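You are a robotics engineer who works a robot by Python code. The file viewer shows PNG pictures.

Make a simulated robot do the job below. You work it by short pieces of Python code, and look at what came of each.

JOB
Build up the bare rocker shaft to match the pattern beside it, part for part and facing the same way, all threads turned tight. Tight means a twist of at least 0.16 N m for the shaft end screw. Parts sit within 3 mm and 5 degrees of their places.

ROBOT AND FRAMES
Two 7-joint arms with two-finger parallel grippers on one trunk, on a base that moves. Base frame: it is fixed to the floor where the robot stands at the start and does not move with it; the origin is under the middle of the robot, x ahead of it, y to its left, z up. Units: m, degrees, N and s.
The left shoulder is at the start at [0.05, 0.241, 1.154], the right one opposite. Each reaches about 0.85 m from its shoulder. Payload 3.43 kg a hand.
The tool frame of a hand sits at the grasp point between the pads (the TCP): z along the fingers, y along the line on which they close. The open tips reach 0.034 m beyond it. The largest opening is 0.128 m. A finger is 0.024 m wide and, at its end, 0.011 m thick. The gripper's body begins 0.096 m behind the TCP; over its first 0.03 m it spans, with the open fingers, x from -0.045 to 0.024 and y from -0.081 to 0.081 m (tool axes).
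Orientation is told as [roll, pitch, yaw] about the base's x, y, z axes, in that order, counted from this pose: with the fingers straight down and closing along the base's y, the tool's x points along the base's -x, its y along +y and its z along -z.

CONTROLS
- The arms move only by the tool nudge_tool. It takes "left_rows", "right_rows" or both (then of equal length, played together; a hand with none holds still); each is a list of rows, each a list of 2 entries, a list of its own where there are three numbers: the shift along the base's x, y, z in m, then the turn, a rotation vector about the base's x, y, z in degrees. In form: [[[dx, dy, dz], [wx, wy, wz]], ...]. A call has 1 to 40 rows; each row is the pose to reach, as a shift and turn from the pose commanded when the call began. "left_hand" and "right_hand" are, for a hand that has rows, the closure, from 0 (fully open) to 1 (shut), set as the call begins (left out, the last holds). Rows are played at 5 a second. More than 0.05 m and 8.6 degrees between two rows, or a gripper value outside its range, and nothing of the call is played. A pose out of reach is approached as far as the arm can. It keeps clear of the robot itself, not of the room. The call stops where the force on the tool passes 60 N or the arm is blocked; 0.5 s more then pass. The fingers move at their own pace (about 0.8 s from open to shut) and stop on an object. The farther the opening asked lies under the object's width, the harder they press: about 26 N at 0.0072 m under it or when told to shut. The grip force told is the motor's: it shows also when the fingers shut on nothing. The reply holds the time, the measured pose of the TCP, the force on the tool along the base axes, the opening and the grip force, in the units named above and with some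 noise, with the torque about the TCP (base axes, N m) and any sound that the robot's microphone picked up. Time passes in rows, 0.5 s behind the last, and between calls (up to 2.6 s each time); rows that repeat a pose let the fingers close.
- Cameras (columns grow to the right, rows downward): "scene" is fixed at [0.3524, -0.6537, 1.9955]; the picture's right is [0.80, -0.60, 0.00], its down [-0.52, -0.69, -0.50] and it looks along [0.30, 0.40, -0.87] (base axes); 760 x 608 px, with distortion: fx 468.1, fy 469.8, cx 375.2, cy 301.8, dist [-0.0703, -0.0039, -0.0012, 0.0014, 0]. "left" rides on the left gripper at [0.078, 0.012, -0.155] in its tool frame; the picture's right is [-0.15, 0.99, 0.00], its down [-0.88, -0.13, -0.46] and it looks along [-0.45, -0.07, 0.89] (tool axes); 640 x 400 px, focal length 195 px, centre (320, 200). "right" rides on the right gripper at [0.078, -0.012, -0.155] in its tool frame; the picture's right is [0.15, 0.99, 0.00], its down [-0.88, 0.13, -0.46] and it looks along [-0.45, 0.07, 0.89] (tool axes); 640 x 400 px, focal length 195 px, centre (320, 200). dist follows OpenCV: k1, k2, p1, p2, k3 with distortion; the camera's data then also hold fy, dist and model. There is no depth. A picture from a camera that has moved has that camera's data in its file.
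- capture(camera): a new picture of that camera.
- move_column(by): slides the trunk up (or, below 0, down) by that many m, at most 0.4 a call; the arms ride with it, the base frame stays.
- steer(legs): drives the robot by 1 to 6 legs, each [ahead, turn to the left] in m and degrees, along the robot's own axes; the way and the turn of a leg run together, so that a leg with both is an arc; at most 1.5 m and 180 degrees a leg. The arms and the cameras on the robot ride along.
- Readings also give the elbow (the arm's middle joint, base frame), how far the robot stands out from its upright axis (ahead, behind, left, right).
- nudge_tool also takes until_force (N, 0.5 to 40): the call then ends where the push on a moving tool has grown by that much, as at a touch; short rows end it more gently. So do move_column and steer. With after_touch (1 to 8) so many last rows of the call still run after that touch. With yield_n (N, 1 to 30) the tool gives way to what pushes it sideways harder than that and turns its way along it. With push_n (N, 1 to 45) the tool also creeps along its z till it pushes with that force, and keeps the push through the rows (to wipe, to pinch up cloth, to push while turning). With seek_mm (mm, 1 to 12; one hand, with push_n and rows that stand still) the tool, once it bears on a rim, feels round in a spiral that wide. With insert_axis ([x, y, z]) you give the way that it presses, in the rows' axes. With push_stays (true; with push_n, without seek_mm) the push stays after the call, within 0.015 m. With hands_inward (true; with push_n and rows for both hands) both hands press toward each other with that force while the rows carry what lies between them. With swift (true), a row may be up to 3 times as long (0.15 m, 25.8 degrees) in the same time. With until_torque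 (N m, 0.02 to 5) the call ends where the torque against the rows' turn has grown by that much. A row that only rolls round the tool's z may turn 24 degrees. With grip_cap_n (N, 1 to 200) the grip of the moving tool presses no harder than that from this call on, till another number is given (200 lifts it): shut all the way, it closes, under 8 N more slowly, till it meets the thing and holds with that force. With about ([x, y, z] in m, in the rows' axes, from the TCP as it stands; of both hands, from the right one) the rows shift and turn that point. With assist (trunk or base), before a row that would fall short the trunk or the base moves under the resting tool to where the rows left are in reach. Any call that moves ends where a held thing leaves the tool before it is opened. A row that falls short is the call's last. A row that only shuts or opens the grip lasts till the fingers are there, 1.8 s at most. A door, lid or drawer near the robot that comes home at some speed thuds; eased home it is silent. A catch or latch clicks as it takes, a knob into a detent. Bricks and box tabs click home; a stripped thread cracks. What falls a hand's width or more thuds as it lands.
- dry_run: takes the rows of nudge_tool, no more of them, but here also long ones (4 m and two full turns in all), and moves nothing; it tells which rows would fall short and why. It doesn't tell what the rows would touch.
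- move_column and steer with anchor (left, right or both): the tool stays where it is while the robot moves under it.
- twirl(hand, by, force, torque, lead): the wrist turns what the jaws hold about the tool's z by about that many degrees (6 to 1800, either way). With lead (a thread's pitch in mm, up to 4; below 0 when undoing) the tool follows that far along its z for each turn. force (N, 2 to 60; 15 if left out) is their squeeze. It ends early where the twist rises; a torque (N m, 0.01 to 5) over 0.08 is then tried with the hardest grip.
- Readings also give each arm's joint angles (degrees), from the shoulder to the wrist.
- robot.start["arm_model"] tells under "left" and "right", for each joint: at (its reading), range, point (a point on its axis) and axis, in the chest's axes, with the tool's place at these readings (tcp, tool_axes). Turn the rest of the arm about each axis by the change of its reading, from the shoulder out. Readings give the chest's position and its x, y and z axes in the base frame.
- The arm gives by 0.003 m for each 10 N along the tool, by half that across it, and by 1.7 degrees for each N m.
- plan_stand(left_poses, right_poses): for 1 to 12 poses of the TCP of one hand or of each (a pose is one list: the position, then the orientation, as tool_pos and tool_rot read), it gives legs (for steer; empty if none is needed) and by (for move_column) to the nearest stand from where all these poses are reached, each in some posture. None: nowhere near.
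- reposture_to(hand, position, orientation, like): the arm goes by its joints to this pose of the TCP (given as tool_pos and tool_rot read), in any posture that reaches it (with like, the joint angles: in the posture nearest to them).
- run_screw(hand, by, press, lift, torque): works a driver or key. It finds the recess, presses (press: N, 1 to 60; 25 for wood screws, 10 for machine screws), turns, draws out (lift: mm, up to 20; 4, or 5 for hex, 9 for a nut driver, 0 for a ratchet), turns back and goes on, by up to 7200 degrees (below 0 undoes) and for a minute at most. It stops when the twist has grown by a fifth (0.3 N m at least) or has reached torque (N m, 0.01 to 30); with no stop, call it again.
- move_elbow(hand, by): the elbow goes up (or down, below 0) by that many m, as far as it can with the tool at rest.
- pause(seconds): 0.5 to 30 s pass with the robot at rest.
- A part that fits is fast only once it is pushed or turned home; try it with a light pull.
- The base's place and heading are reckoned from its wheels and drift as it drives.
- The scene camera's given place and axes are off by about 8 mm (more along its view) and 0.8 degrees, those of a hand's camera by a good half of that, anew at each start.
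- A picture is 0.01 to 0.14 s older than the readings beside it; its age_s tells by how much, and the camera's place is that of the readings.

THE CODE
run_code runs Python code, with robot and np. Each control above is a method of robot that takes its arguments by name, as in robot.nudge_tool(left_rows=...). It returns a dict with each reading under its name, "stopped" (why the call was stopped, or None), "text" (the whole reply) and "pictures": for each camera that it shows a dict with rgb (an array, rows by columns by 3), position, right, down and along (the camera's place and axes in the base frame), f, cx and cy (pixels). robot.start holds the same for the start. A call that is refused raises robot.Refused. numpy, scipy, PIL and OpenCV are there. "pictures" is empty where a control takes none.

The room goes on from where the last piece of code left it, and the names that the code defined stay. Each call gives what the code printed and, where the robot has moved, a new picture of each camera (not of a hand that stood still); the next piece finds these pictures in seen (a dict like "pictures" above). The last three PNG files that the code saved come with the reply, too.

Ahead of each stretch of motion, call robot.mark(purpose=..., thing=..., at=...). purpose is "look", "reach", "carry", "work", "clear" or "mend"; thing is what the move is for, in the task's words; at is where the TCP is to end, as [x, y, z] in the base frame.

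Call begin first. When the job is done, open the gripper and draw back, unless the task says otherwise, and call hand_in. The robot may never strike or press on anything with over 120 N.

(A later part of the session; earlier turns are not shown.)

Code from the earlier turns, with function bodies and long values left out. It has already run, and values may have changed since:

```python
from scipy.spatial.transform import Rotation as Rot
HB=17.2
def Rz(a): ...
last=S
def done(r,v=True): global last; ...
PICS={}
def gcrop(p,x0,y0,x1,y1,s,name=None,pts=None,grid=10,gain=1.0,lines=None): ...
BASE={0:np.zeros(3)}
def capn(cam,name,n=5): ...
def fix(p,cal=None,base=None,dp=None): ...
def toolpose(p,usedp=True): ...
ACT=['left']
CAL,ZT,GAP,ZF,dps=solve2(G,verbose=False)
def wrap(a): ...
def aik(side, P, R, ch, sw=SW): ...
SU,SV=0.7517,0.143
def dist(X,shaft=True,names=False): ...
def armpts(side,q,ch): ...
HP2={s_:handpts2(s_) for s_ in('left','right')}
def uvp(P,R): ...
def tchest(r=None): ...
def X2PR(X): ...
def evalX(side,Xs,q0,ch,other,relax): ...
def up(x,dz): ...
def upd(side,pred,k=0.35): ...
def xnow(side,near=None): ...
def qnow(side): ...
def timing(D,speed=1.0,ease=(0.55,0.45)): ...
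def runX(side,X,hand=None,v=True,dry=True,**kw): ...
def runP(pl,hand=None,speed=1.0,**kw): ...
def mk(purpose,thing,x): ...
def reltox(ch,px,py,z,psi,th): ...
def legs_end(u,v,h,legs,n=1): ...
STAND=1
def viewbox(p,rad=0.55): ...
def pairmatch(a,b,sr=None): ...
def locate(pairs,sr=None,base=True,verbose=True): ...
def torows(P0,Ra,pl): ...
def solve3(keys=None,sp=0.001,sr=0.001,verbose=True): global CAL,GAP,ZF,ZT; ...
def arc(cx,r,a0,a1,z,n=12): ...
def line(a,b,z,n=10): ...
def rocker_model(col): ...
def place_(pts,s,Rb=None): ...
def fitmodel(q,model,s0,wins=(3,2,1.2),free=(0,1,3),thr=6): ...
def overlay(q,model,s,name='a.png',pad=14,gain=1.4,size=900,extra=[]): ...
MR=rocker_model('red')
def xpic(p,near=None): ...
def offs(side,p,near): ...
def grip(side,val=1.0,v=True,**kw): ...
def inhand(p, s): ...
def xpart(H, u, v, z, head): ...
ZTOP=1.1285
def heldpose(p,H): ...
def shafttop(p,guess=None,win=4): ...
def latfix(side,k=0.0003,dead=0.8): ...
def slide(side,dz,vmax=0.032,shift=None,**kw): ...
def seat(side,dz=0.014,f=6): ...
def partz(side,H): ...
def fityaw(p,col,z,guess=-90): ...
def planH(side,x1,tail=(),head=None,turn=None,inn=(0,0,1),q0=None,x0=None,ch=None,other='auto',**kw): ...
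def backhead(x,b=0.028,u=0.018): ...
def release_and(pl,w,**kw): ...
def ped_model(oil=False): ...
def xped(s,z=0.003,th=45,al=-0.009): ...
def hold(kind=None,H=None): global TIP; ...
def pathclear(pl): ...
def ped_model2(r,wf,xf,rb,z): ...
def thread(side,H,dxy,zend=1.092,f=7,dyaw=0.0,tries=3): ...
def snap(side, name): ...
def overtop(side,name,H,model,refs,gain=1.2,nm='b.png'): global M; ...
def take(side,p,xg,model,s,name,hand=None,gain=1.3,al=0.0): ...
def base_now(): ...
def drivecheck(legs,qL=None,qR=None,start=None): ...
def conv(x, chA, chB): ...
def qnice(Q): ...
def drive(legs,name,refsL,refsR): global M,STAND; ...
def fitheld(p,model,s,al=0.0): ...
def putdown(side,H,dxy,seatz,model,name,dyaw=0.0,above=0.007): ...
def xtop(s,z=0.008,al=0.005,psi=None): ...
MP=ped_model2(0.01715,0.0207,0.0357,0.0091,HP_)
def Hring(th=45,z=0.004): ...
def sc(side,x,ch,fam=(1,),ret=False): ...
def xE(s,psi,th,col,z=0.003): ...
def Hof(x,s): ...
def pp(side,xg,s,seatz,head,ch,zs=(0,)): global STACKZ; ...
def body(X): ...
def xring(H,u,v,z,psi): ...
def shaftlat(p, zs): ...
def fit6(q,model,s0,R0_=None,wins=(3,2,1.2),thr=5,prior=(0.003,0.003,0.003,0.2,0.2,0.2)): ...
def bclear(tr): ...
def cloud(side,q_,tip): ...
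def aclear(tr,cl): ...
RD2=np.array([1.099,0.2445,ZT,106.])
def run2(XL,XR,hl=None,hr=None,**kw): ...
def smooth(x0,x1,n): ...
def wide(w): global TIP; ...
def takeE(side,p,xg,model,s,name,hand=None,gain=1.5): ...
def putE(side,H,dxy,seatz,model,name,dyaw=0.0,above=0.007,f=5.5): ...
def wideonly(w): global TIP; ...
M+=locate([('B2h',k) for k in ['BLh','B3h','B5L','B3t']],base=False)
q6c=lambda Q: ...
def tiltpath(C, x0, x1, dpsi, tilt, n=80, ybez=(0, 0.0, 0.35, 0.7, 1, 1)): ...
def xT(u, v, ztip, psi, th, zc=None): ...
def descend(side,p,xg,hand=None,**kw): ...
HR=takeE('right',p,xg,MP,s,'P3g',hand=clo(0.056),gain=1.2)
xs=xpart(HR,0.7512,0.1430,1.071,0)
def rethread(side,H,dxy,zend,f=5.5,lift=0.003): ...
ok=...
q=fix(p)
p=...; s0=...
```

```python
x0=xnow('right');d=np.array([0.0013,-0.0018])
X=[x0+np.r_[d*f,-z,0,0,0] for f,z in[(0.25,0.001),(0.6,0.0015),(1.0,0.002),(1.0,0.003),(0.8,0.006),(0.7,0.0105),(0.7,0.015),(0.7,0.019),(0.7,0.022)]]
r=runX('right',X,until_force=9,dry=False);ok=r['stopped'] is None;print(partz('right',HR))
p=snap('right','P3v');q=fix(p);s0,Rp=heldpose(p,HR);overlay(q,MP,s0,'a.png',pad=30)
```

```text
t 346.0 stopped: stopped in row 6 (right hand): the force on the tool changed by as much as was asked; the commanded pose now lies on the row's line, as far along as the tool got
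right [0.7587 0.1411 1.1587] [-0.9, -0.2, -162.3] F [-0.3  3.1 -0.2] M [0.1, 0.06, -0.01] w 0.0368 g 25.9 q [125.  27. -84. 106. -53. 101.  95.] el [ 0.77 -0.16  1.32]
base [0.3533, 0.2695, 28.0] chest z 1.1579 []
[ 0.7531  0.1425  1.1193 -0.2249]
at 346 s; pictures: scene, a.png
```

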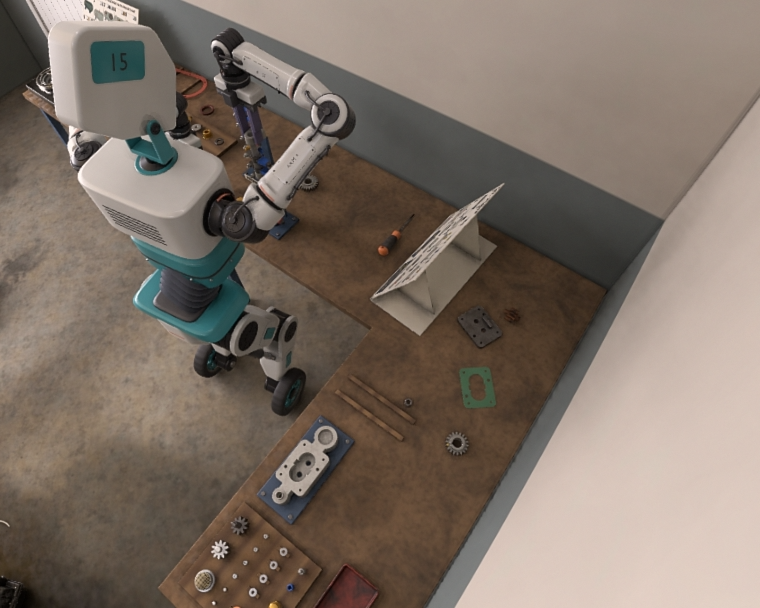

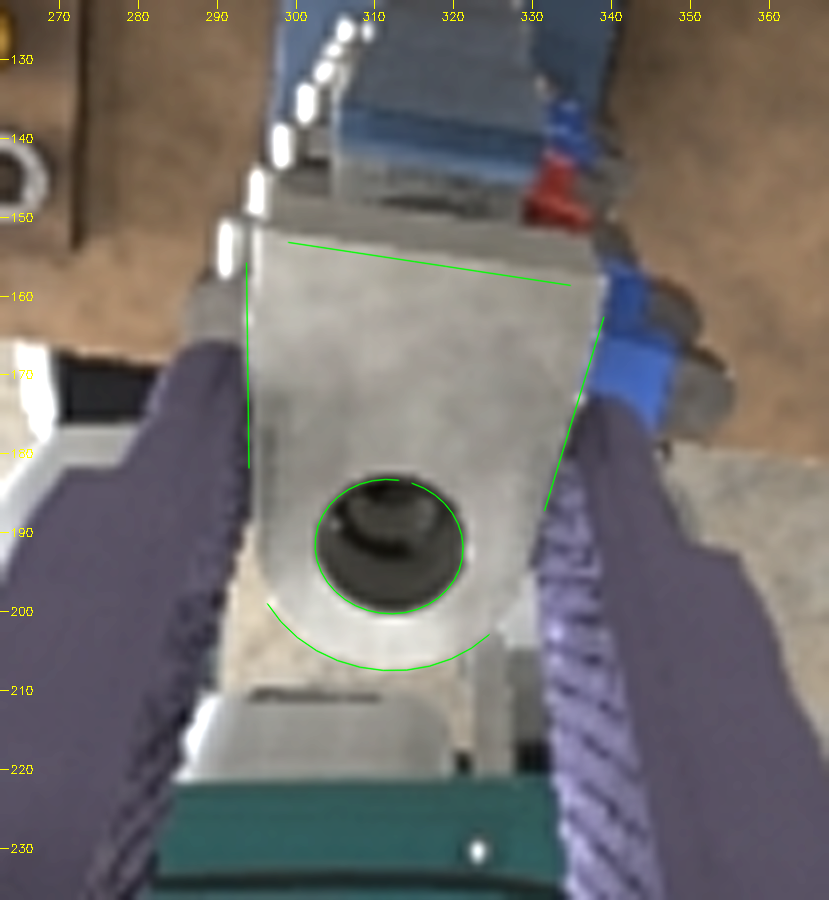

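```python
x0=xnow('right');mk('mend','pedestal',xs)
r=runX('right',[x0+[-0.0004,0.0011,0.001,0,0,0],x0+[-0.0004,0.0011,0.0,0,0,0]],dry=False)
ACT[:]=['right'];r=done(robot.nudge_tool(right_rows=[[[0,0,0],[0,0,0]]]*2,push_n=8,seek_mm=1.5));upd('right',None)
print(r['text'][-600:]);print(partz('right',HR))
p=snap('right','P3v');q=fix(p);s0,Rp=heldpose(p,HR);P,w,e,n,L=fit6(q,MP,s0,Rp,wins=(2,1.5,1.2));print(s0,P,w,e,n);overlay(q,MP,s0,'a.png',pad=30)
```

```text
t 346.7 stopped: None
right [0.7585 0.1416 1.159 ] [-0.2, 0.0, -162.0] F [ 0.8  2.7 -0.3] M [0.15, 0.03, -0.05] w 0.0368 g 26.0 q [125.  27. -84. 106. -53. 101.  95.] el [ 0.77 -0.15  1.32]
base [0.3533, 0.2696, 28.0] chest z 1.158 []
t 363.7 stopped: None
right [0.7572 0.1427 1.1571] [-0.9, 0.3, -161.2] F [1.5 4.1 6.3] M [0.22, 0.01, -0.1] w 0.0364 g 26.1 q [124.  27. -82. 106. -54. 101.  94.] el [ 0.77 -0.15  1.32]
base [0.3533, 0.2696, 28.0] chest z 1.158 ['the right tool went since the first touch: [0.0003, -0.0002, -0.0016]']
 [0.7, 3.2, 6.82]
right_moment: [0.22, 0.01, -0.1]
right_grip_width: 0.0364
right_gripper_force: 26.1
right_joint angles: [124.0, 27.2, -82.2, 106.4, -53.9, 101.2, 94.5]
right_elbow: [0.7759, 0.0823, 1.3179]
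right joints allow a turn about the tool's z of: [110.0, -270.0]
the right tool went since the first touch: [0.0003, -0.0002, -0.0016]
trunk travel left (down, up): [-0.329, 0.072]
robot x, y, heading: [0.3533, 0.2696, 28.0]
stands out: [0.424, 0.28, 0.548, 0.423]
chest position: [0.3534, 0.2734, 1.158]
chest axes: [[0.8835, 0.4684, 0.0], [-0.4684, 0.8835, -0.0006], [-0.0003, 0.0006, 1.0]]
[0.7521 0.1426 1.1181 0.8867]
[0.752  0.1426 1.1181 0.8721] [0.7525 0.1446 1.1212] [ 4.235   5.0116 -1.1083] 0.14 75
at 364 s; pictures: scene, a.png
```

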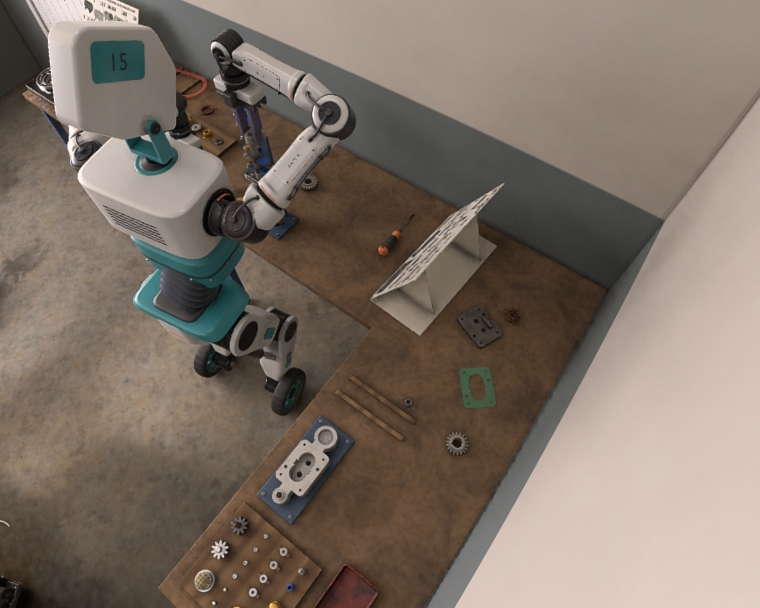

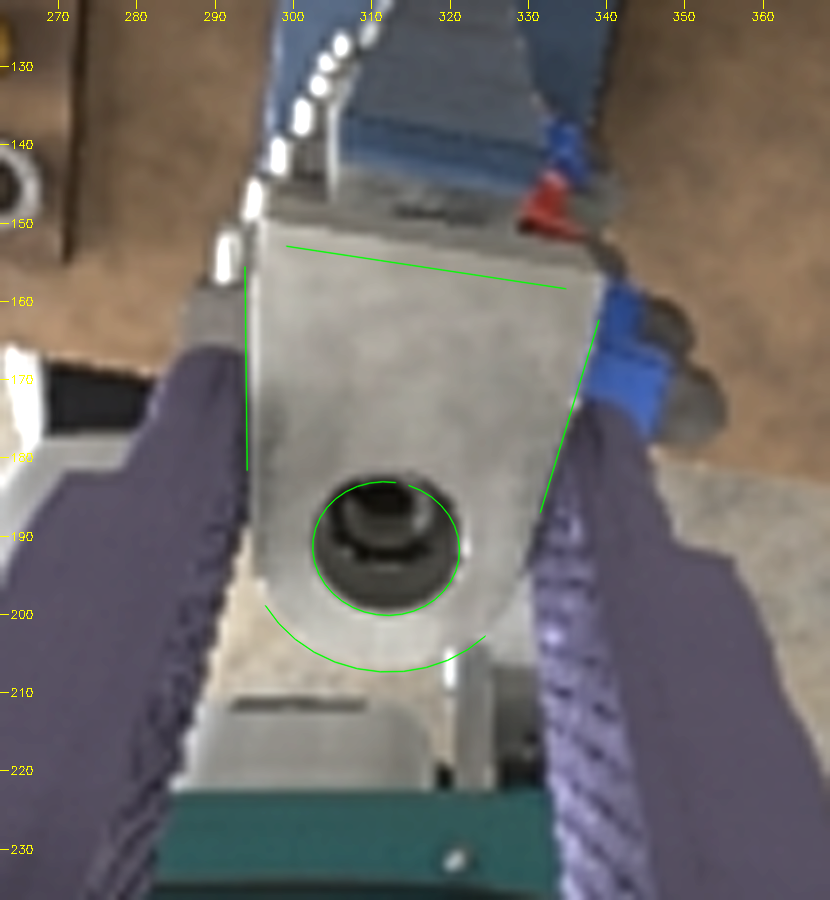

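```python
def FM(side):
    Q=Rz(BASE[STAND][2]-HB);return np.round(Q@np.array(last[side+'_contact_force']),2),np.round(Q@np.array(last[side+'_moment']),3)
def rel_rows(side,L,**kw):
    x0=xnow(side);return runX(side,[x0+np.r_[a,np.zeros(6-len(a))] for a in L],dry=False,**kw)
r=rel_rows('right',[[0.0003,0.0008,0.003],[0.0006,0.0014,0.0045],[0.0006,0.0014,0.0045],[0.0006,0.0014,0.0045]]);print(FM('right'))
p=snap('right','P3w');q=fix(p);s0,Rp=heldpose(p,HR);P,w,e,n,L=fit6(q,MP,s0,Rp,wins=(2.5,1.5,1.2));print(s0,P,w,e,n)
gcrop(p,298,176,328,206,28,'a.png',gain=2.2,grid=5)
```

```text
t 364.7 stopped: None
right [0.7581 0.1412 1.1585] [-0.2, 0.3, -162.1] F [ 2.1  1.6 -2.8] M [0.09, 0.01, 0.0] w 0.0364 g 25.8 q [124.  26. -82. 106. -54. 102.  96.] el [ 0.77 -0.15  1.32]
base [0.3533, 0.2695, 28.0] chest z 1.158 []
(array([ 2.06,  1.55, -2.8 ]), array([ 0.089, -0.018,  0.   ]))
[0.7525 0.143  1.1213 0.3008] [0.753  0.1447 1.1244] [ 3.3848  4.9384 -1.2008] 0.12 75
at 365 s; pictures: scene, a.png
```

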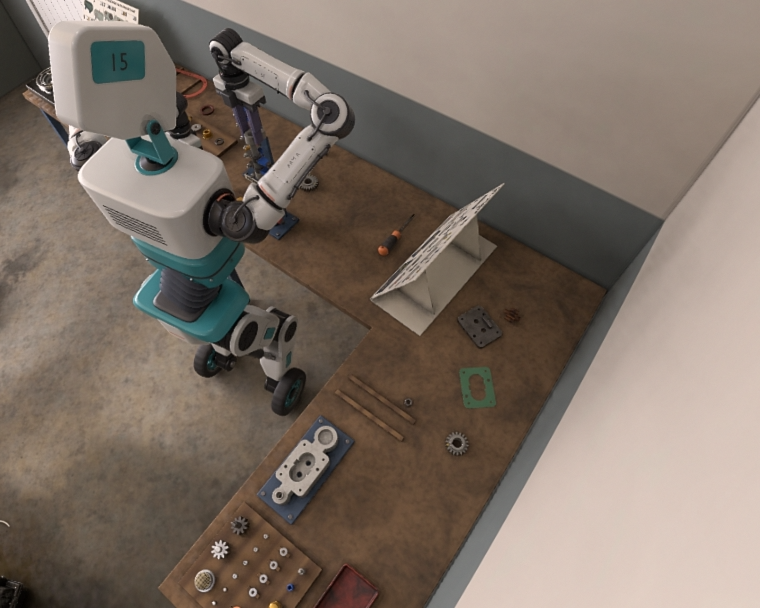

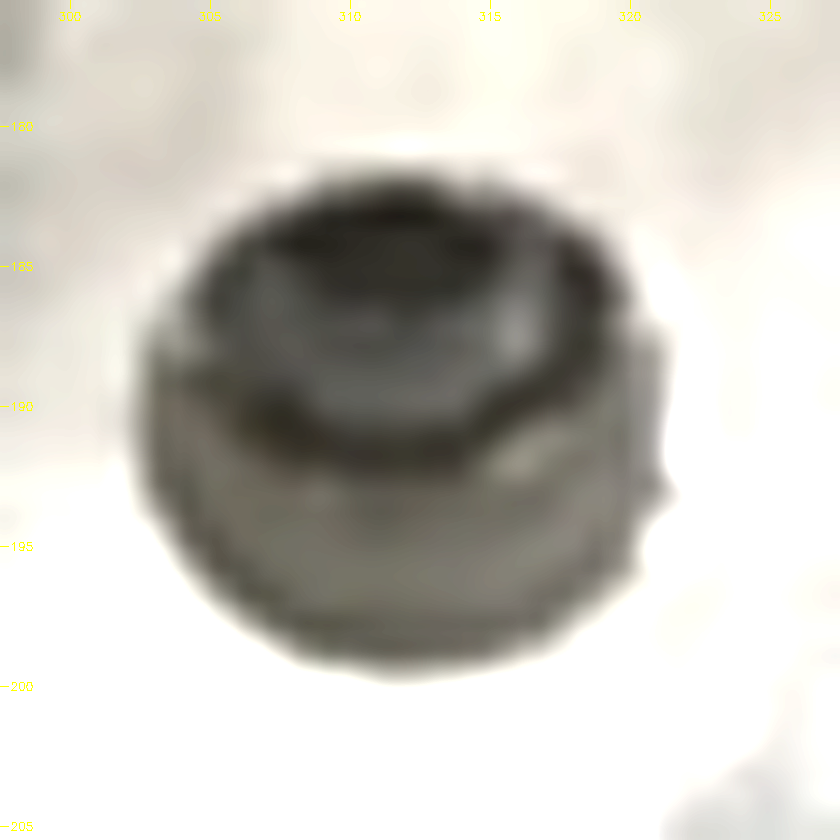

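```python
r=rel_rows('right',[[0.0013,0.0006,0.001],[0.0026,0.001,0.0012],[0.0026,0.001,0.0006],[0.0026,0.001,0.0006],[0.0026,0.001,0.0006]]);print(FM('right'))
p=snap('right','P3w');q=fix(p);s0,Rp=heldpose(p,HR);P,w,e,n,L=fit6(q,MP,s0,Rp,wins=(2.5,1.5,1.2));print(s0,P,w,e,n)
gcrop(p,298,176,328,206,28,'a.png',gain=2.2,grid=5)
```

```text
t 365.8 stopped: None
right [0.76   0.1436 1.1598] [-0.1, -0.1, -162.0] F [-3.1  1.1 -0.6] M [-0.01, 0.14, 0.0] w 0.0364 g 26.1 q [124.  26. -83. 105. -54. 102.  95.] el [ 0.77 -0.15  1.32]
base [0.3533, 0.2695, 28.0] chest z 1.158 []
(array([-3.12,  1.09, -0.6 ]), array([0.033, 0.137, 0.   ]))
[0.7545 0.1438 1.1215 0.2904] [0.755  0.1455 1.1244] [ 3.4008  4.8752 -1.209 ] 0.15 75
at 366 s; pictures: scene, a.png
```

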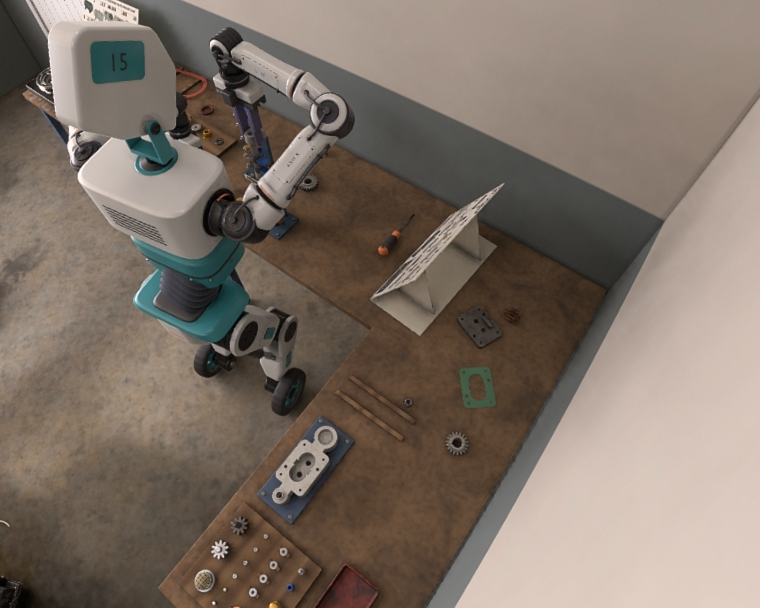

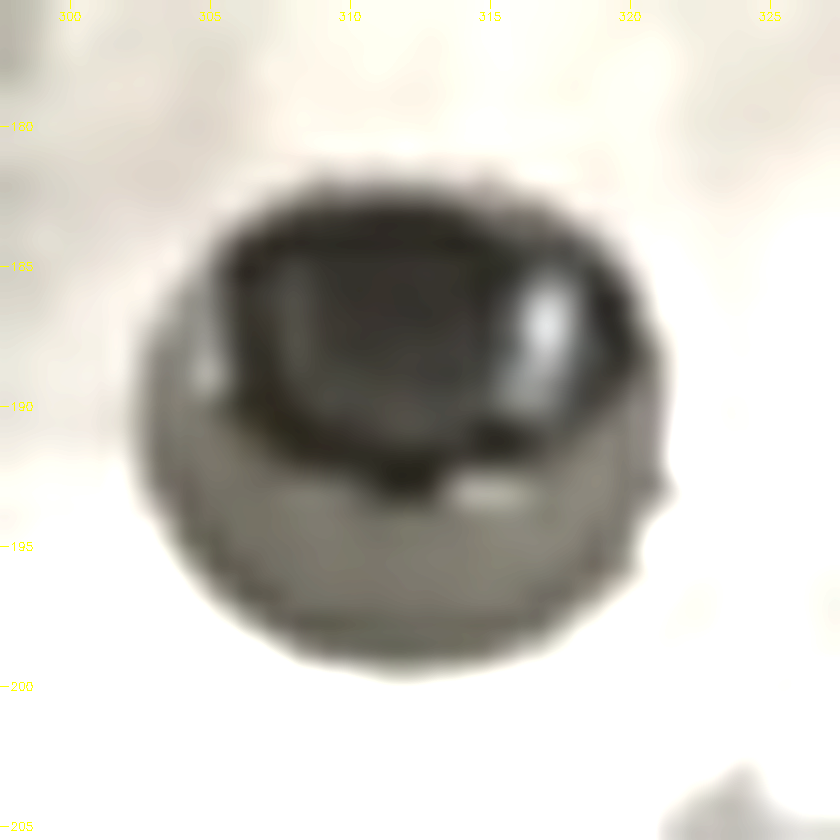

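```python
r=rel_rows('right',[[-0.0003,0.0005,-0.002],[-0.0005,0.0006,-0.004],[-0.0008,0.0006,-0.006],[-0.0012,0.0006,-0.008]],until_force=6);print(FM('right'),partz('right',HR))
p=snap('right','P3w');q=fix(p);s0,Rp=heldpose(p,HR);P,w,e,n,L=fit6(q,MP,s0,Rp,wins=(2.5,1.5,1.2));print(s0,P,w,e,n)
gcrop(p,298,176,328,206,28,'a.png',gain=2.2,grid=5)
```

```text
t 366.9 stopped: None
right [0.7582 0.1426 1.1532] [-0.2, 0.0, -162.1] F [-1.5  1.8  1.6] M [0.0, 0.07, -0.02] w 0.0364 g 26.2 q [124.  27. -83. 106. -54. 101.  96.] el [ 0.77 -0.15  1.32]
base [0.3533, 0.2696, 28.0] chest z 1.158 []
(array([-1.52,  1.84,  1.6 ]), array([ 0.021,  0.067, -0.02 ])) [0.7534 0.1441 1.1138 0.2916]
[0.7534 0.1441 1.1138 0.179 ] [0.7537 0.1459 1.1167] [ 3.5884  5.3016 -1.244 ] 0.17 75
at 367 s; pictures: scene, right, a.png
```

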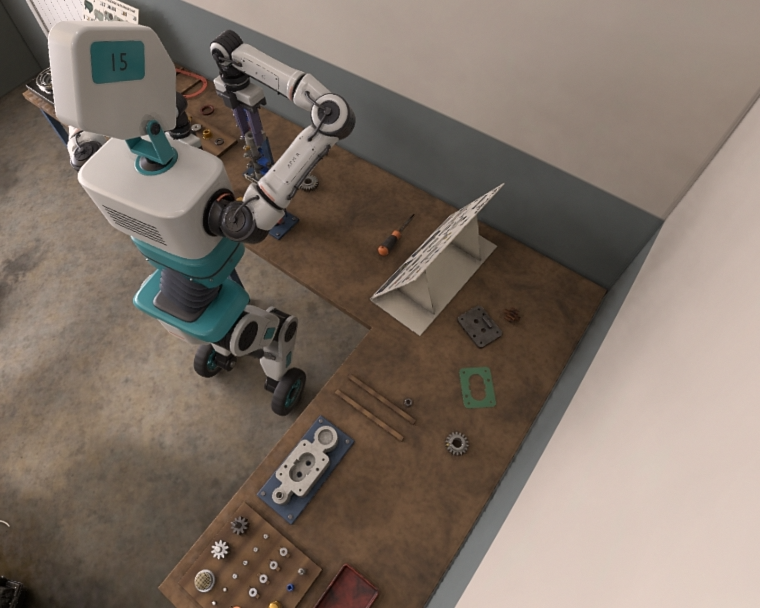

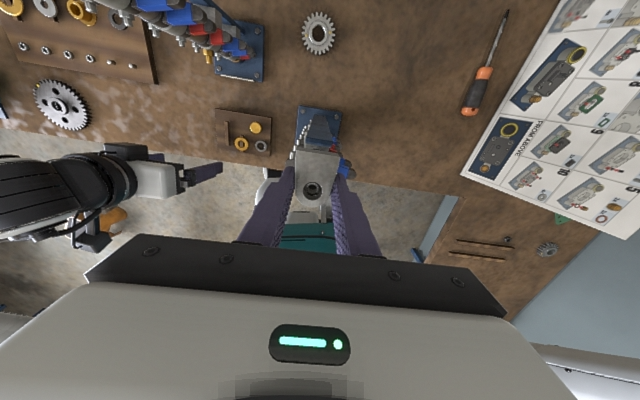

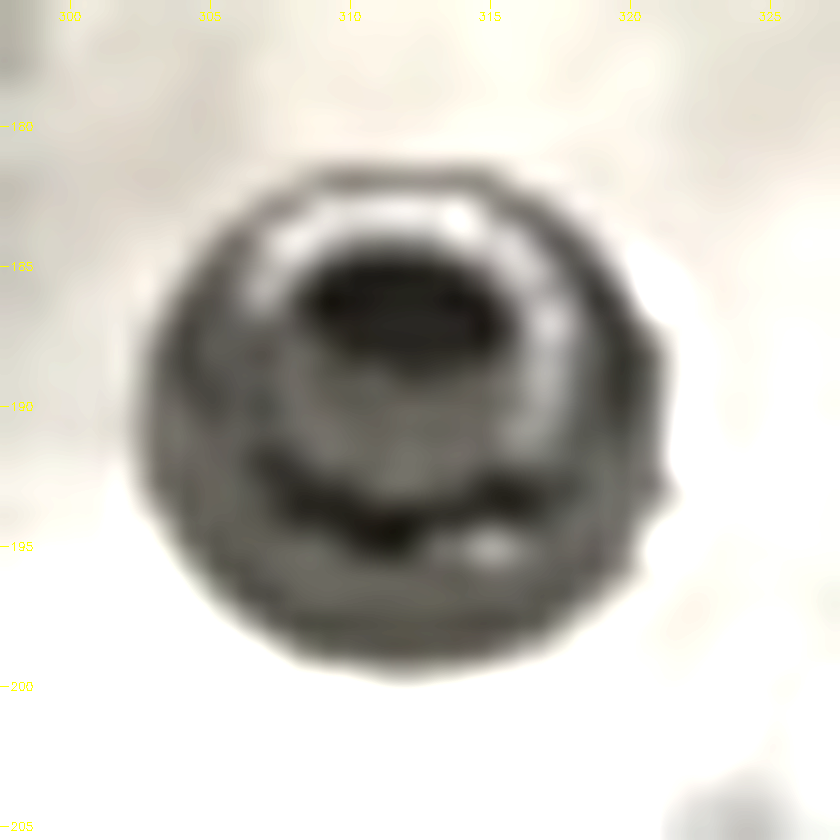

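```python
Rpart=Rot.from_euler('y',4.0,degrees=True).as_matrix()@Rz(-0.9)@Rp;Pn=s0[:3]+[0.0002,0,0.0024]
Pt,Rt=uvp(*toolpose(p));HR0=HR;HR=(Rt.T@(Pn-Pt),Rt.T@Rpart)
x0=xnow('right');x1=xpart(HR,Pn[0],Pn[1]+0.0005,Pn[2]-0.001,0);print(x0,x1)
mk('carry','pedestal',xs)
X=[x0+(x1-x0)*0.5,x1]+[up(x1,-z) for z in(0.004,0.009,0.014,0.018)]
r=runX('right',X,until_force=6.5,dry=False);ok=r['stopped'] is None;print(partz('right',HR))
if not ok and partz('right',HR)[2]<1.114:ok=thread('right',HR,latfix('right',0.0004,0.5)[:2],f=6.5,tries=1,zend=1.097)
p=snap('right','P3v');q=fix(p);s0,Rp=heldpose(p,HR);P,w,e,n,L=fit6(q,MP,s0,Rp,wins=(2,1.5,1.2));print(ok,s0,P,w,e,n);overlay(q,MP,s0,'a.png',pad=30)
if ok:
    slide('right',partz('right',HR)[2]-1.0715-0.007);seat('right',0.016);print('seated',partz('right',HR))
    p=snap('right','P3s');s0,Rp=heldpose(p,HR);overlay(fix(p),MP,s0,'b.png',pad=35)
```

```text
[ 0.7587  0.1439  1.1529  0.6669  0.0842 -0.3757] [ 0.7562  0.1446  1.1521  1.2965  3.9818 -0.0713]
t 368.7 stopped: stopped in row 6 (right hand): the force on the tool changed by as much as was asked; the commanded pose now lies on the row's line, as far along as the tool got
right [0.756  0.1433 1.1382] [0.3, 3.9, -161.5] F [-3.1 -0.3 -2.9] M [0.01, -0.03, 0.01] w 0.0364 g 25.9 q [124.  26. -83. 111. -57.  99.  98.] el [ 0.77 -0.15  1.32]
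base [0.3533, 0.2695, 28.0] chest z 1.1579 []
[ 0.7527  0.1433  1.1014 -0.3012]
t 369.3 stopped: None
right [0.7554 0.1426 1.1369] [0.1, 4.2, -161.6] F [0.5 1.  2. ] M [0.02, -0.13, 0.0] w 0.0364 g 26.1 q [124.  27. -83. 112. -58.  99.  98.] el [ 0.77 -0.15  1.32]
base [0.3534, 0.2696, 28.0] chest z 1.1581 []
   part [ 0.7521  0.1431  1.098  -0.3377]
True [ 0.7522  0.1432  1.098  -0.3681] [0.7534 0.1422 1.0969] [-2.7008 -1.5241  0.7908] 0.22 72
t 370.4 stopped: None
right [0.7554 0.1435 1.117 ] [0.3, 4.2, -161.6] F [ 2.9 -0.8  1.6] M [0.01, -0.17, 0.0] w 0.0364 g 26.1 q [122.  27. -85. 114. -60.  97.  99.] el [ 0.77 -0.15  1.31]
base [0.3533, 0.2695, 28.0] chest z 1.158 []
t 371.7 stopped: stopped in row 4 (right hand): the force on the tool changed by as much as was asked; the commanded pose now lies on the row's line, as far along as the tool got
right [0.755  0.1427 1.1107] [0.3, 4.1, -161.5] F [-2.5 -1.7  1.9] M [-0.06, -0.08, 0.01] w 0.0364 g 26.0 q [122.  27. -85. 115. -60.  96.  99.] el [ 0.78 -0.15  1.31]
base [0.3533, 0.2695, 28.0] chest z 1.1579 []
seated [ 0.7521  0.1423  1.0728 -0.2823]
at 372 s; pictures: scene, right, a.png, b.png
```

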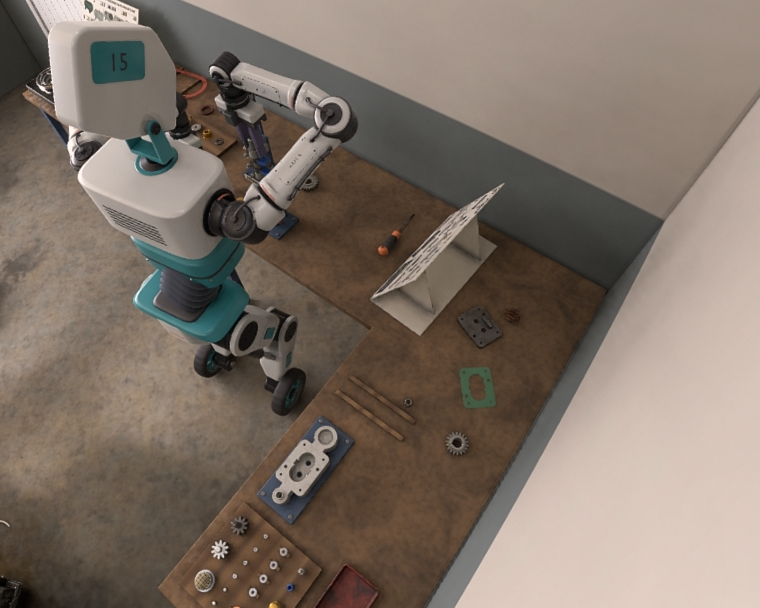

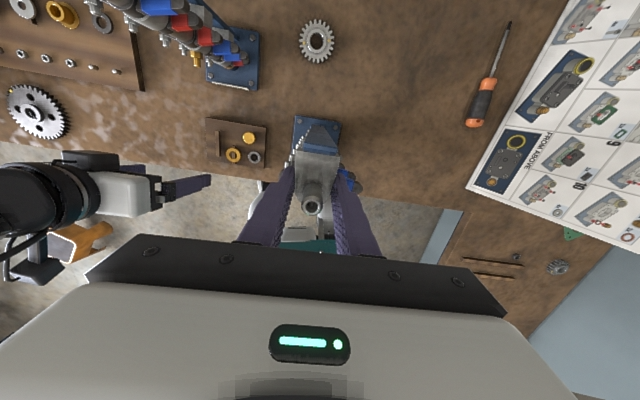

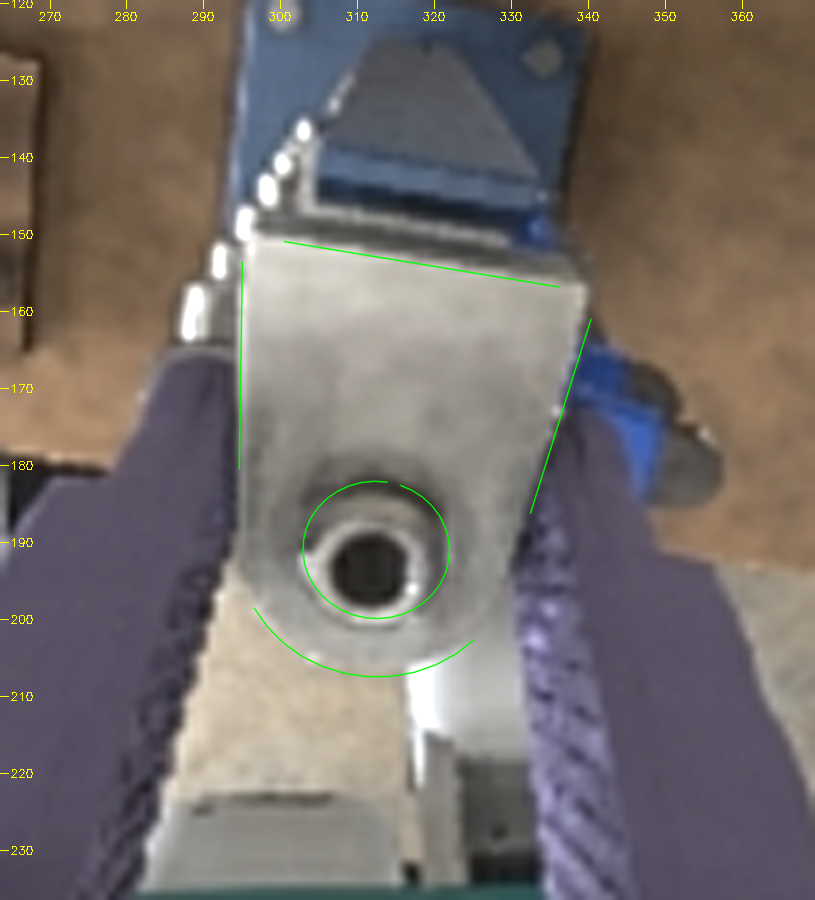

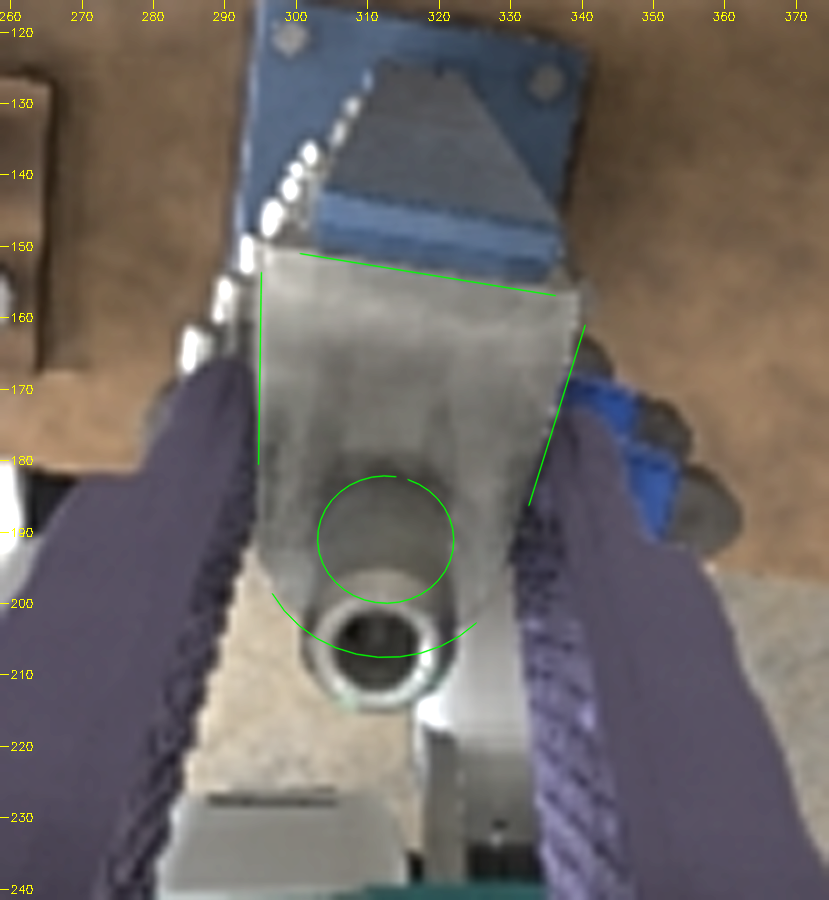

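```python
hold();STACKZ=1.097;ch=tchest()
for k in('B2h','B2g','B6R'):print(k,*fitmodel(fix(PICS[k]),MR,RD2,wins=(3,2,1.2)))
for th in(18,21,24,27,30):
    xg=xE(RD2,RD2[3]-90,th,'red',z=0.002);v_,q_=sc('right',xg,ch,ret=True);P,R=X2PR(xg)
    D=dist(P+HP2['right']@R.T,names=True);s_=aik('right',P,R,ch)
    print(th,round(v_,2),None if q_ is None else np.round(q_),'D %.3f'%s_['D'],{k:round(float(D[k].min()),3) for k in('wall','pattern','shaft')},np.round(s_['wr'],3))
```

```text
B2h [  1.0999   0.2444   0.7613 105.9801] 0.21 96
B2g [  1.1006   0.2441   0.7613 105.6427] 0.22 96
B6R [  1.0995   0.2441   0.7613 107.8444] 0.19 70
18 -0.02 [  76.   -6.  -89.   29. -109.   64.   33.] D 0.601 {'wall': 0.027, 'pattern': 0.042, 'shaft': 0.219} [1.02  0.227 1.024]
21 0.55 [  77.   -2.  -95.   38. -108.   61.   40.] D 0.590 {'wall': 0.037, 'pattern': 0.035, 'shaft': 0.212} [1.008 0.224 1.02 ]
24 0.76 [  79.    1. -101.   45. -108.   57.   47.] D 0.579 {'wall': 0.047, 'pattern': 0.028, 'shaft': 0.204} [0.996 0.22  1.015]
27 0.82 [  71.    4.  -84.   50. -127.   62.   48.] D 0.569 {'wall': 0.057, 'pattern': 0.021, 'shaft': 0.197} [0.984 0.217 1.009]
30 0.57 [  60.    3.  -62.   55. -149.   68.   42.] D 0.560 {'wall': 0.067, 'pattern': 0.014, 'shaft': 0.19} [0.973 0.213 1.003]
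at 372 s; pictures: none, as the robot has not moved
```

```python
RD2=np.array([1.1,0.2443,ZT,106.]);wideonly(0.105);STACKZ=1.06
xg=xE(RD2,RD2[3]-90,23,'red',z=0.002)
cand=[planH('right',up(xg,0.04),[xg],head=np.array([0,0,0.06]),inn=i_,gens=32,N=64,seed=k) for k,i_ in enumerate([(0,-0.4,1),(0,-1,0.7)])]
a=min(cand,key=lambda r:r['cost']);print(pathclear(a));print(np.round(timing(a['D']),3));print({k:np.round(a['o'][k],3) for k in('ca','ch','cb')})
sh,el,wr,P,R=armpts('right',a['qend'],ch);print(el,wr)
Hq=Hof(xg,RD2);hold('rocker',Hq);wide(0.0855);STACKZ=1.097
c=planH('right',xpart(Hq,SU,SV,ZTOP+0.014,-90),[xpart(Hq,SU,SV,1.097,-90)],head=np.array([0,0,0.035]),inn=(0.3,-1,0.7),q0=a['qend'],x0=xg,gens=20,turn=0);print(xpart(Hq,SU,SV,ZTOP+0.014,-90));hold()
```

```text
OK  cost 14.4 rows 12 len 0.54 err 0.0000 mg 11 arm 0.033 hand 0.031 tip -0.001 body 0.029 rate 8 [  86.    1. -108.   47.  -98.   58.   46.] [  82.   -1. -109.   42.  -99.   54.   45.]
OK  cost 14.5 rows 13 len 0.54 err 0.0000 mg 11 arm 0.033 hand 0.031 tip -0.000 body 0.029 rate 8 [  87.    1. -108.   47.  -97.   58.   47.] [  82.   -1. -109.   42.  -98.   54.   45.]
[45 57 62 60 76 73 73 75 84 90 95 89 68 48 41]
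[[  0.755   0.143   1.135   1.014   4.03    0.346]
 [  0.76    0.143   1.178   0.645   5.011   0.138]
 [  0.804   0.142   1.182  -6.073   8.443  -1.336]
 [  0.847   0.141   1.168 -13.541   8.813  -2.337]
 [  0.886   0.141   1.145 -19.722   7.654  -2.866]
 [  0.92    0.144   1.117 -23.703   6.076  -3.01 ]
 [  0.951   0.15    1.084 -25.096   4.869  -2.867]
 [  0.979   0.158   1.049 -23.957   4.503  -2.537]
 [  1.003   0.169   1.013 -20.482   5.223  -2.093]
 [  1.026   0.183   0.976 -14.982   7.103  -1.594]
 [  1.046   0.197   0.94   -7.913  10.094  -1.095]
 [  1.062   0.212   0.909  -0.749  13.526  -0.682]
 [  1.075   0.225   0.881   6.289  17.218  -0.346]
 [  1.086   0.239   0.855  13.188  21.167  -0.079]
 [  1.09    0.247   0.839  16.     23.      0.   ]]
{'ca': array([0.173, 0.172, 0.169, 0.165, 0.162, 0.16 , 0.155, 0.152, 0.149, 0.132, 0.117, 0.103, 0.091, 0.082, 0.075, 0.07 , 0.061, 0.053, 0.048, 0.045, 0.043,
       0.04 , 0.033]), 'ch': array([0.146, 0.142, 0.135, 0.127, 0.121, 0.117, 0.109, 0.098, 0.08 , 0.063, 0.05 , 0.046, 0.048, 0.048, 0.047, 0.046, 0.044, 0.043, 0.041, 0.038, 0.035,
       0.031, 0.031]), 'cb': array([0.065, 0.075, 0.081, 0.081, 0.08 , 0.079, 0.077, 0.076, 0.073, 0.071, 0.067, 0.064, 0.06 , 0.055, 0.051, 0.047, 0.044, 0.041, 0.039, 0.037, 0.036,
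       0.034, 0.029])}
[[0.8147 0.0037 1.1082]] [[1.001  0.2211 1.0165]]
OK  cost 14.8 rows 22 len 0.66 err 0.0000 mg 9 arm 0.064 hand 0.035 tip -0.002 body 0.057 rate 20 [126.  25. -95.  89. -34. 106. -98.] [123.  27. -97.  95. -37. 100. -98.]
[   0.7611    0.138     1.1805 -180.       23.        0.    ]
at 372 s; pictures: none, as the robot has not moved
```

```python
mk('reach','red rocker',xg)
release_and(a,0.105)
p=capn('right','R2h');M+=locate([('R2h',k) for k in ['B2h','B6R','R3h','B3t','P3t']],base=False)
s,e,n=fitmodel(fix(p),MR,RD2,wins=(3,2,1.2));print(s,e,n);overlay(fix(p),MR,s)
xg=xE(s,s[3]-90,23,'red',z=0.002);print(xpic(p),xnow('right'),xg)
o=evalX('right',np.linspace(xnow('right'),xg,4)[None],qnow('right'),tchest(),None,0);print({k:np.round(o[k][0],3) for k in('ca','ch','cb','mg')},o['E'].max())
```

```text
t 376.3 stopped: None
right [1.0931 0.2471 0.8373] [0.2, 22.9, -146.4] F [ 0.1 -0.3 -0.2] M [0.0, -0.01, 0.0] w 0.1053 g 0.1 q [  85.    1. -106.   45.  -99.   59.   45.] el [ 0.82 -0.    1.13]
base [0.3533, 0.2695, 28.0] chest z 1.158 []
  q-pred [-1. -1.  2. -2. -1.  1. -1.]
{('R2h', 'B2h'): (8, 0.37), ('R2h', 'B6R'): (3, 0.13), ('R2h', 'R3h'): (29, 0.16), ('R2h', 'B3t'): (31, 0.15), ('R2h', 'P3t'): (2, 0.26)}
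R2h [-2.3  0.4 -1.1 -0.9  0.3  0.8]
BASE [ 0.0059  0.0023 -0.3092]
[  1.0996   0.2442   0.7613 106.1453] 0.21 94
[ 1.0907  0.2474  0.8377 16.0898 22.7678  0.2048] [ 1.0908  0.2466  0.8389 16.0095 22.949   0.0618] [ 1.0892  0.2464  0.7993 16.1453 23.      0.    ]
{'ca': array([0.037, 0.034, 0.031, 0.028]), 'ch': array([0.032, 0.032, 0.031, 0.031]), 'cb': array([0.034, 0.033, 0.031, 0.03 ]), 'mg': array([24.383, 23.912, 23.359, 22.717])} 2.2173187165029043e-07
at 376 s; pictures: scene, right, a.png
```

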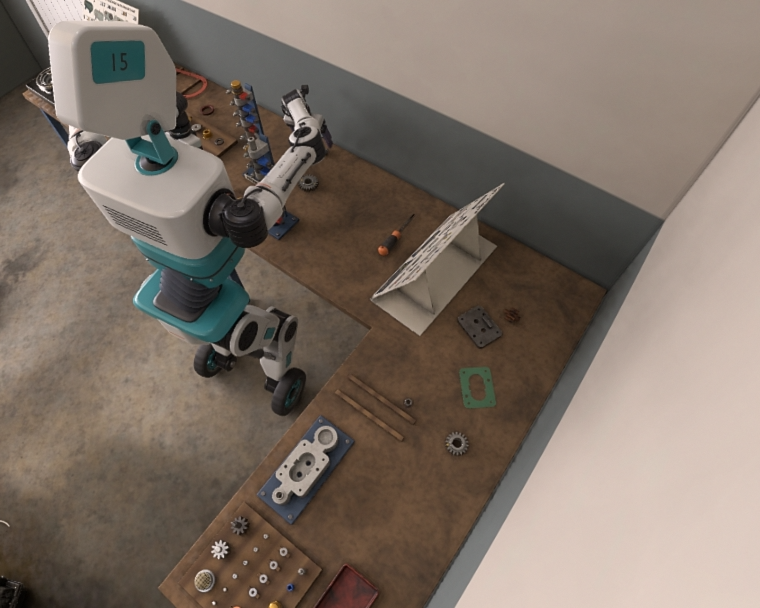

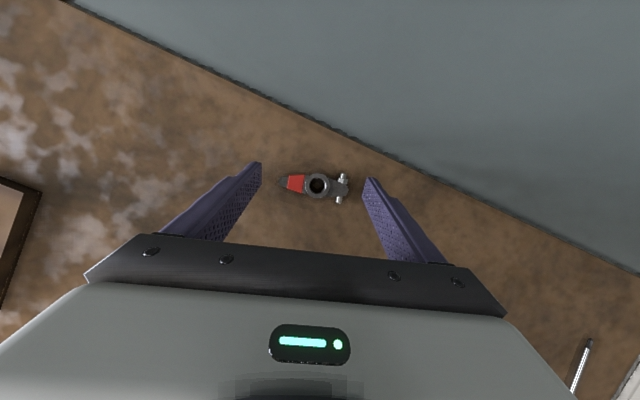

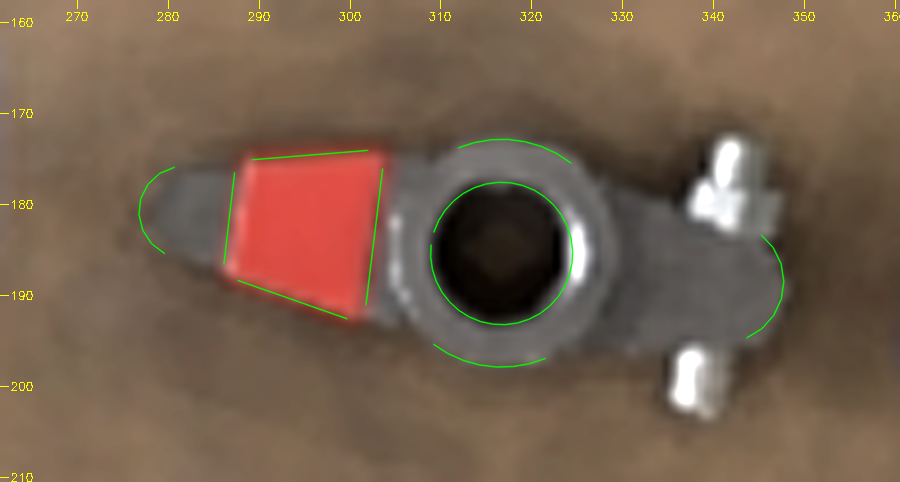

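```python
xg=xE(s,s[3]-90,23,'red',z=0.0012)
HR=takeE('right',p,xg,MR,s,'R2g')
hold('rocker',HR);wide(0.0855);STACKZ=1.097
xt=xpart(HR,0.7520,0.1428,ZTOP+0.013,-90);xs=xpart(HR,0.7520,0.1428,1.097,-90);print(xt)
tr_=0 if wrap(xt[3]-xnow('right')[3])>0 else 1
cand=[planH('right',xt,[xs],head=np.array([0,0,0.035]),inn=i_,gens=32,N=64,seed=k,turn=tr_,qcost=q6c) for k,i_ in enumerate([(0.3,-1,0.7),(1,-0.5,0.7)])]
pl=min(cand,key=lambda r:r['cost']);print(pathclear(pl));print(np.round(timing(pl['D']),3));print({k:np.round(pl['o'][k],3) for k in('ca','ch','cb','mg')})
```

```text
t 379.0 stopped: None
right [1.0897 0.2456 0.7971] [-0.5, 23.1, -146.7] F [-0.9 -0.2  0.3] M [0.03, 0.01, 0.02] w 0.0842 g 25.5 q [  81.   -0. -107.   42. -100.   55.   45.] el [ 0.82 -0.    1.1 ]
base [0.3533, 0.2695, 28.0] chest z 1.158 []
held [  1.1005   0.2446   0.7613 105.6873] 0.34 93 in tool [-0.0055  0.0047  0.038 ] planned [-0.0059  0.005   0.0379] yaw-psi 89.6
[   0.7618    0.1383    1.1787 -179.6261   22.9977   -0.2443]
BAD cost 28.0 rows 21 len 0.62 err 0.0000 mg 0 arm 0.069 hand 0.035 tip 0.000 body 0.049 rate 11 [ 128.   24.  -97.   89.  -33.  105. -100.] [ 124.   26.  -99.   95.  -36.   99. -100.]
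BAD cost 27.8 rows 22 len 0.57 err 0.0000 mg 0 arm 0.066 hand 0.035 tip -0.000 body 0.047 rate 10 [127.  25. -96.  89. -33. 105. -99.] [ 124.   26.  -98.   95.  -36.   99. -100.]
[ 26  47  59  72  77  82  87  94 101 110 110  99  89  81  75  70  67  67  72  64  53  49  24  12]
[[  1.09    0.246   0.823  16.052  23.021  -0.15 ]
 [  1.083   0.233   0.849  21.643  20.661  -1.17 ]
 [  1.069   0.209   0.871  28.172  16.557  -3.291]
 [  1.054   0.187   0.893  34.979  13.014  -5.532]
 [  1.039   0.169   0.913  42.16   10.245  -7.693]
 [  1.025   0.154   0.933  49.644   8.257  -9.682]
 [  1.012   0.143   0.953  57.333   6.967 -11.456]
 [  0.999   0.135   0.972  65.15    6.287 -12.994]
 [  0.987   0.128   0.99   73.04    6.133 -14.284]
 [  0.976   0.124   1.007  80.964   6.427 -15.32 ]
 [  0.966   0.122   1.025  88.895   7.098 -16.1  ]
 [  0.956   0.121   1.042  96.815   8.084 -16.62 ]
 [  0.946   0.12    1.059 104.71    9.332 -16.873]
 [  0.936   0.121   1.076 112.573  10.795 -16.848]
 [  0.927   0.121   1.093 120.396  12.428 -16.528]
 [  0.917   0.123   1.11  128.172  14.186 -15.888]
 [  0.907   0.124   1.127 135.893  16.02  -14.896]
 [  0.896   0.124   1.144 143.549  17.871 -13.509]
 [  0.884   0.124   1.162 151.125  19.664 -11.678]
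 [  0.869   0.124   1.178 158.587  21.281  -9.301]
 [  0.85    0.122   1.193 165.899  22.552  -6.329]
 [  0.82    0.122   1.201 173.049  23.17   -2.805]
 [  0.778   0.131   1.189 178.716  23.041  -0.456]
 [  0.762   0.138   1.179 180.374  22.998  -0.244]]
{'ca': array([0.066, 0.093, 0.093, 0.09 , 0.086, 0.084, 0.084, 0.085, 0.088, 0.091, 0.096, 0.101, 0.107, 0.113, 0.12 , 0.129, 0.138, 0.15 , 0.165, 0.182, 0.189,
       0.167, 0.125]), 'ch': array([0.035, 0.043, 0.049, 0.057, 0.063, 0.063, 0.066, 0.071, 0.078, 0.087, 0.09 , 0.094, 0.099, 0.107, 0.117, 0.129, 0.142, 0.156, 0.167, 0.175, 0.174,
       0.145, 0.103]), 'cb': array([0.047, 0.058, 0.066, 0.071, 0.074, 0.076, 0.077, 0.077, 0.076, 0.075, 0.074, 0.072, 0.071, 0.069, 0.067, 0.066, 0.064, 0.063, 0.064, 0.069, 0.076,
       0.077, 0.073]), 'mg': array([30.804, 36.511, 40.625, 39.034, 33.519, 28.325, 23.526, 19.137, 15.139, 11.486,  8.126,  5.009,  2.092,  0.   ,  0.   ,  0.   ,  0.   ,  0.   ,  0.   ,
        0.194,  3.877,  9.915, 15.592])}
at 379 s; pictures: scene, right, a.png
```

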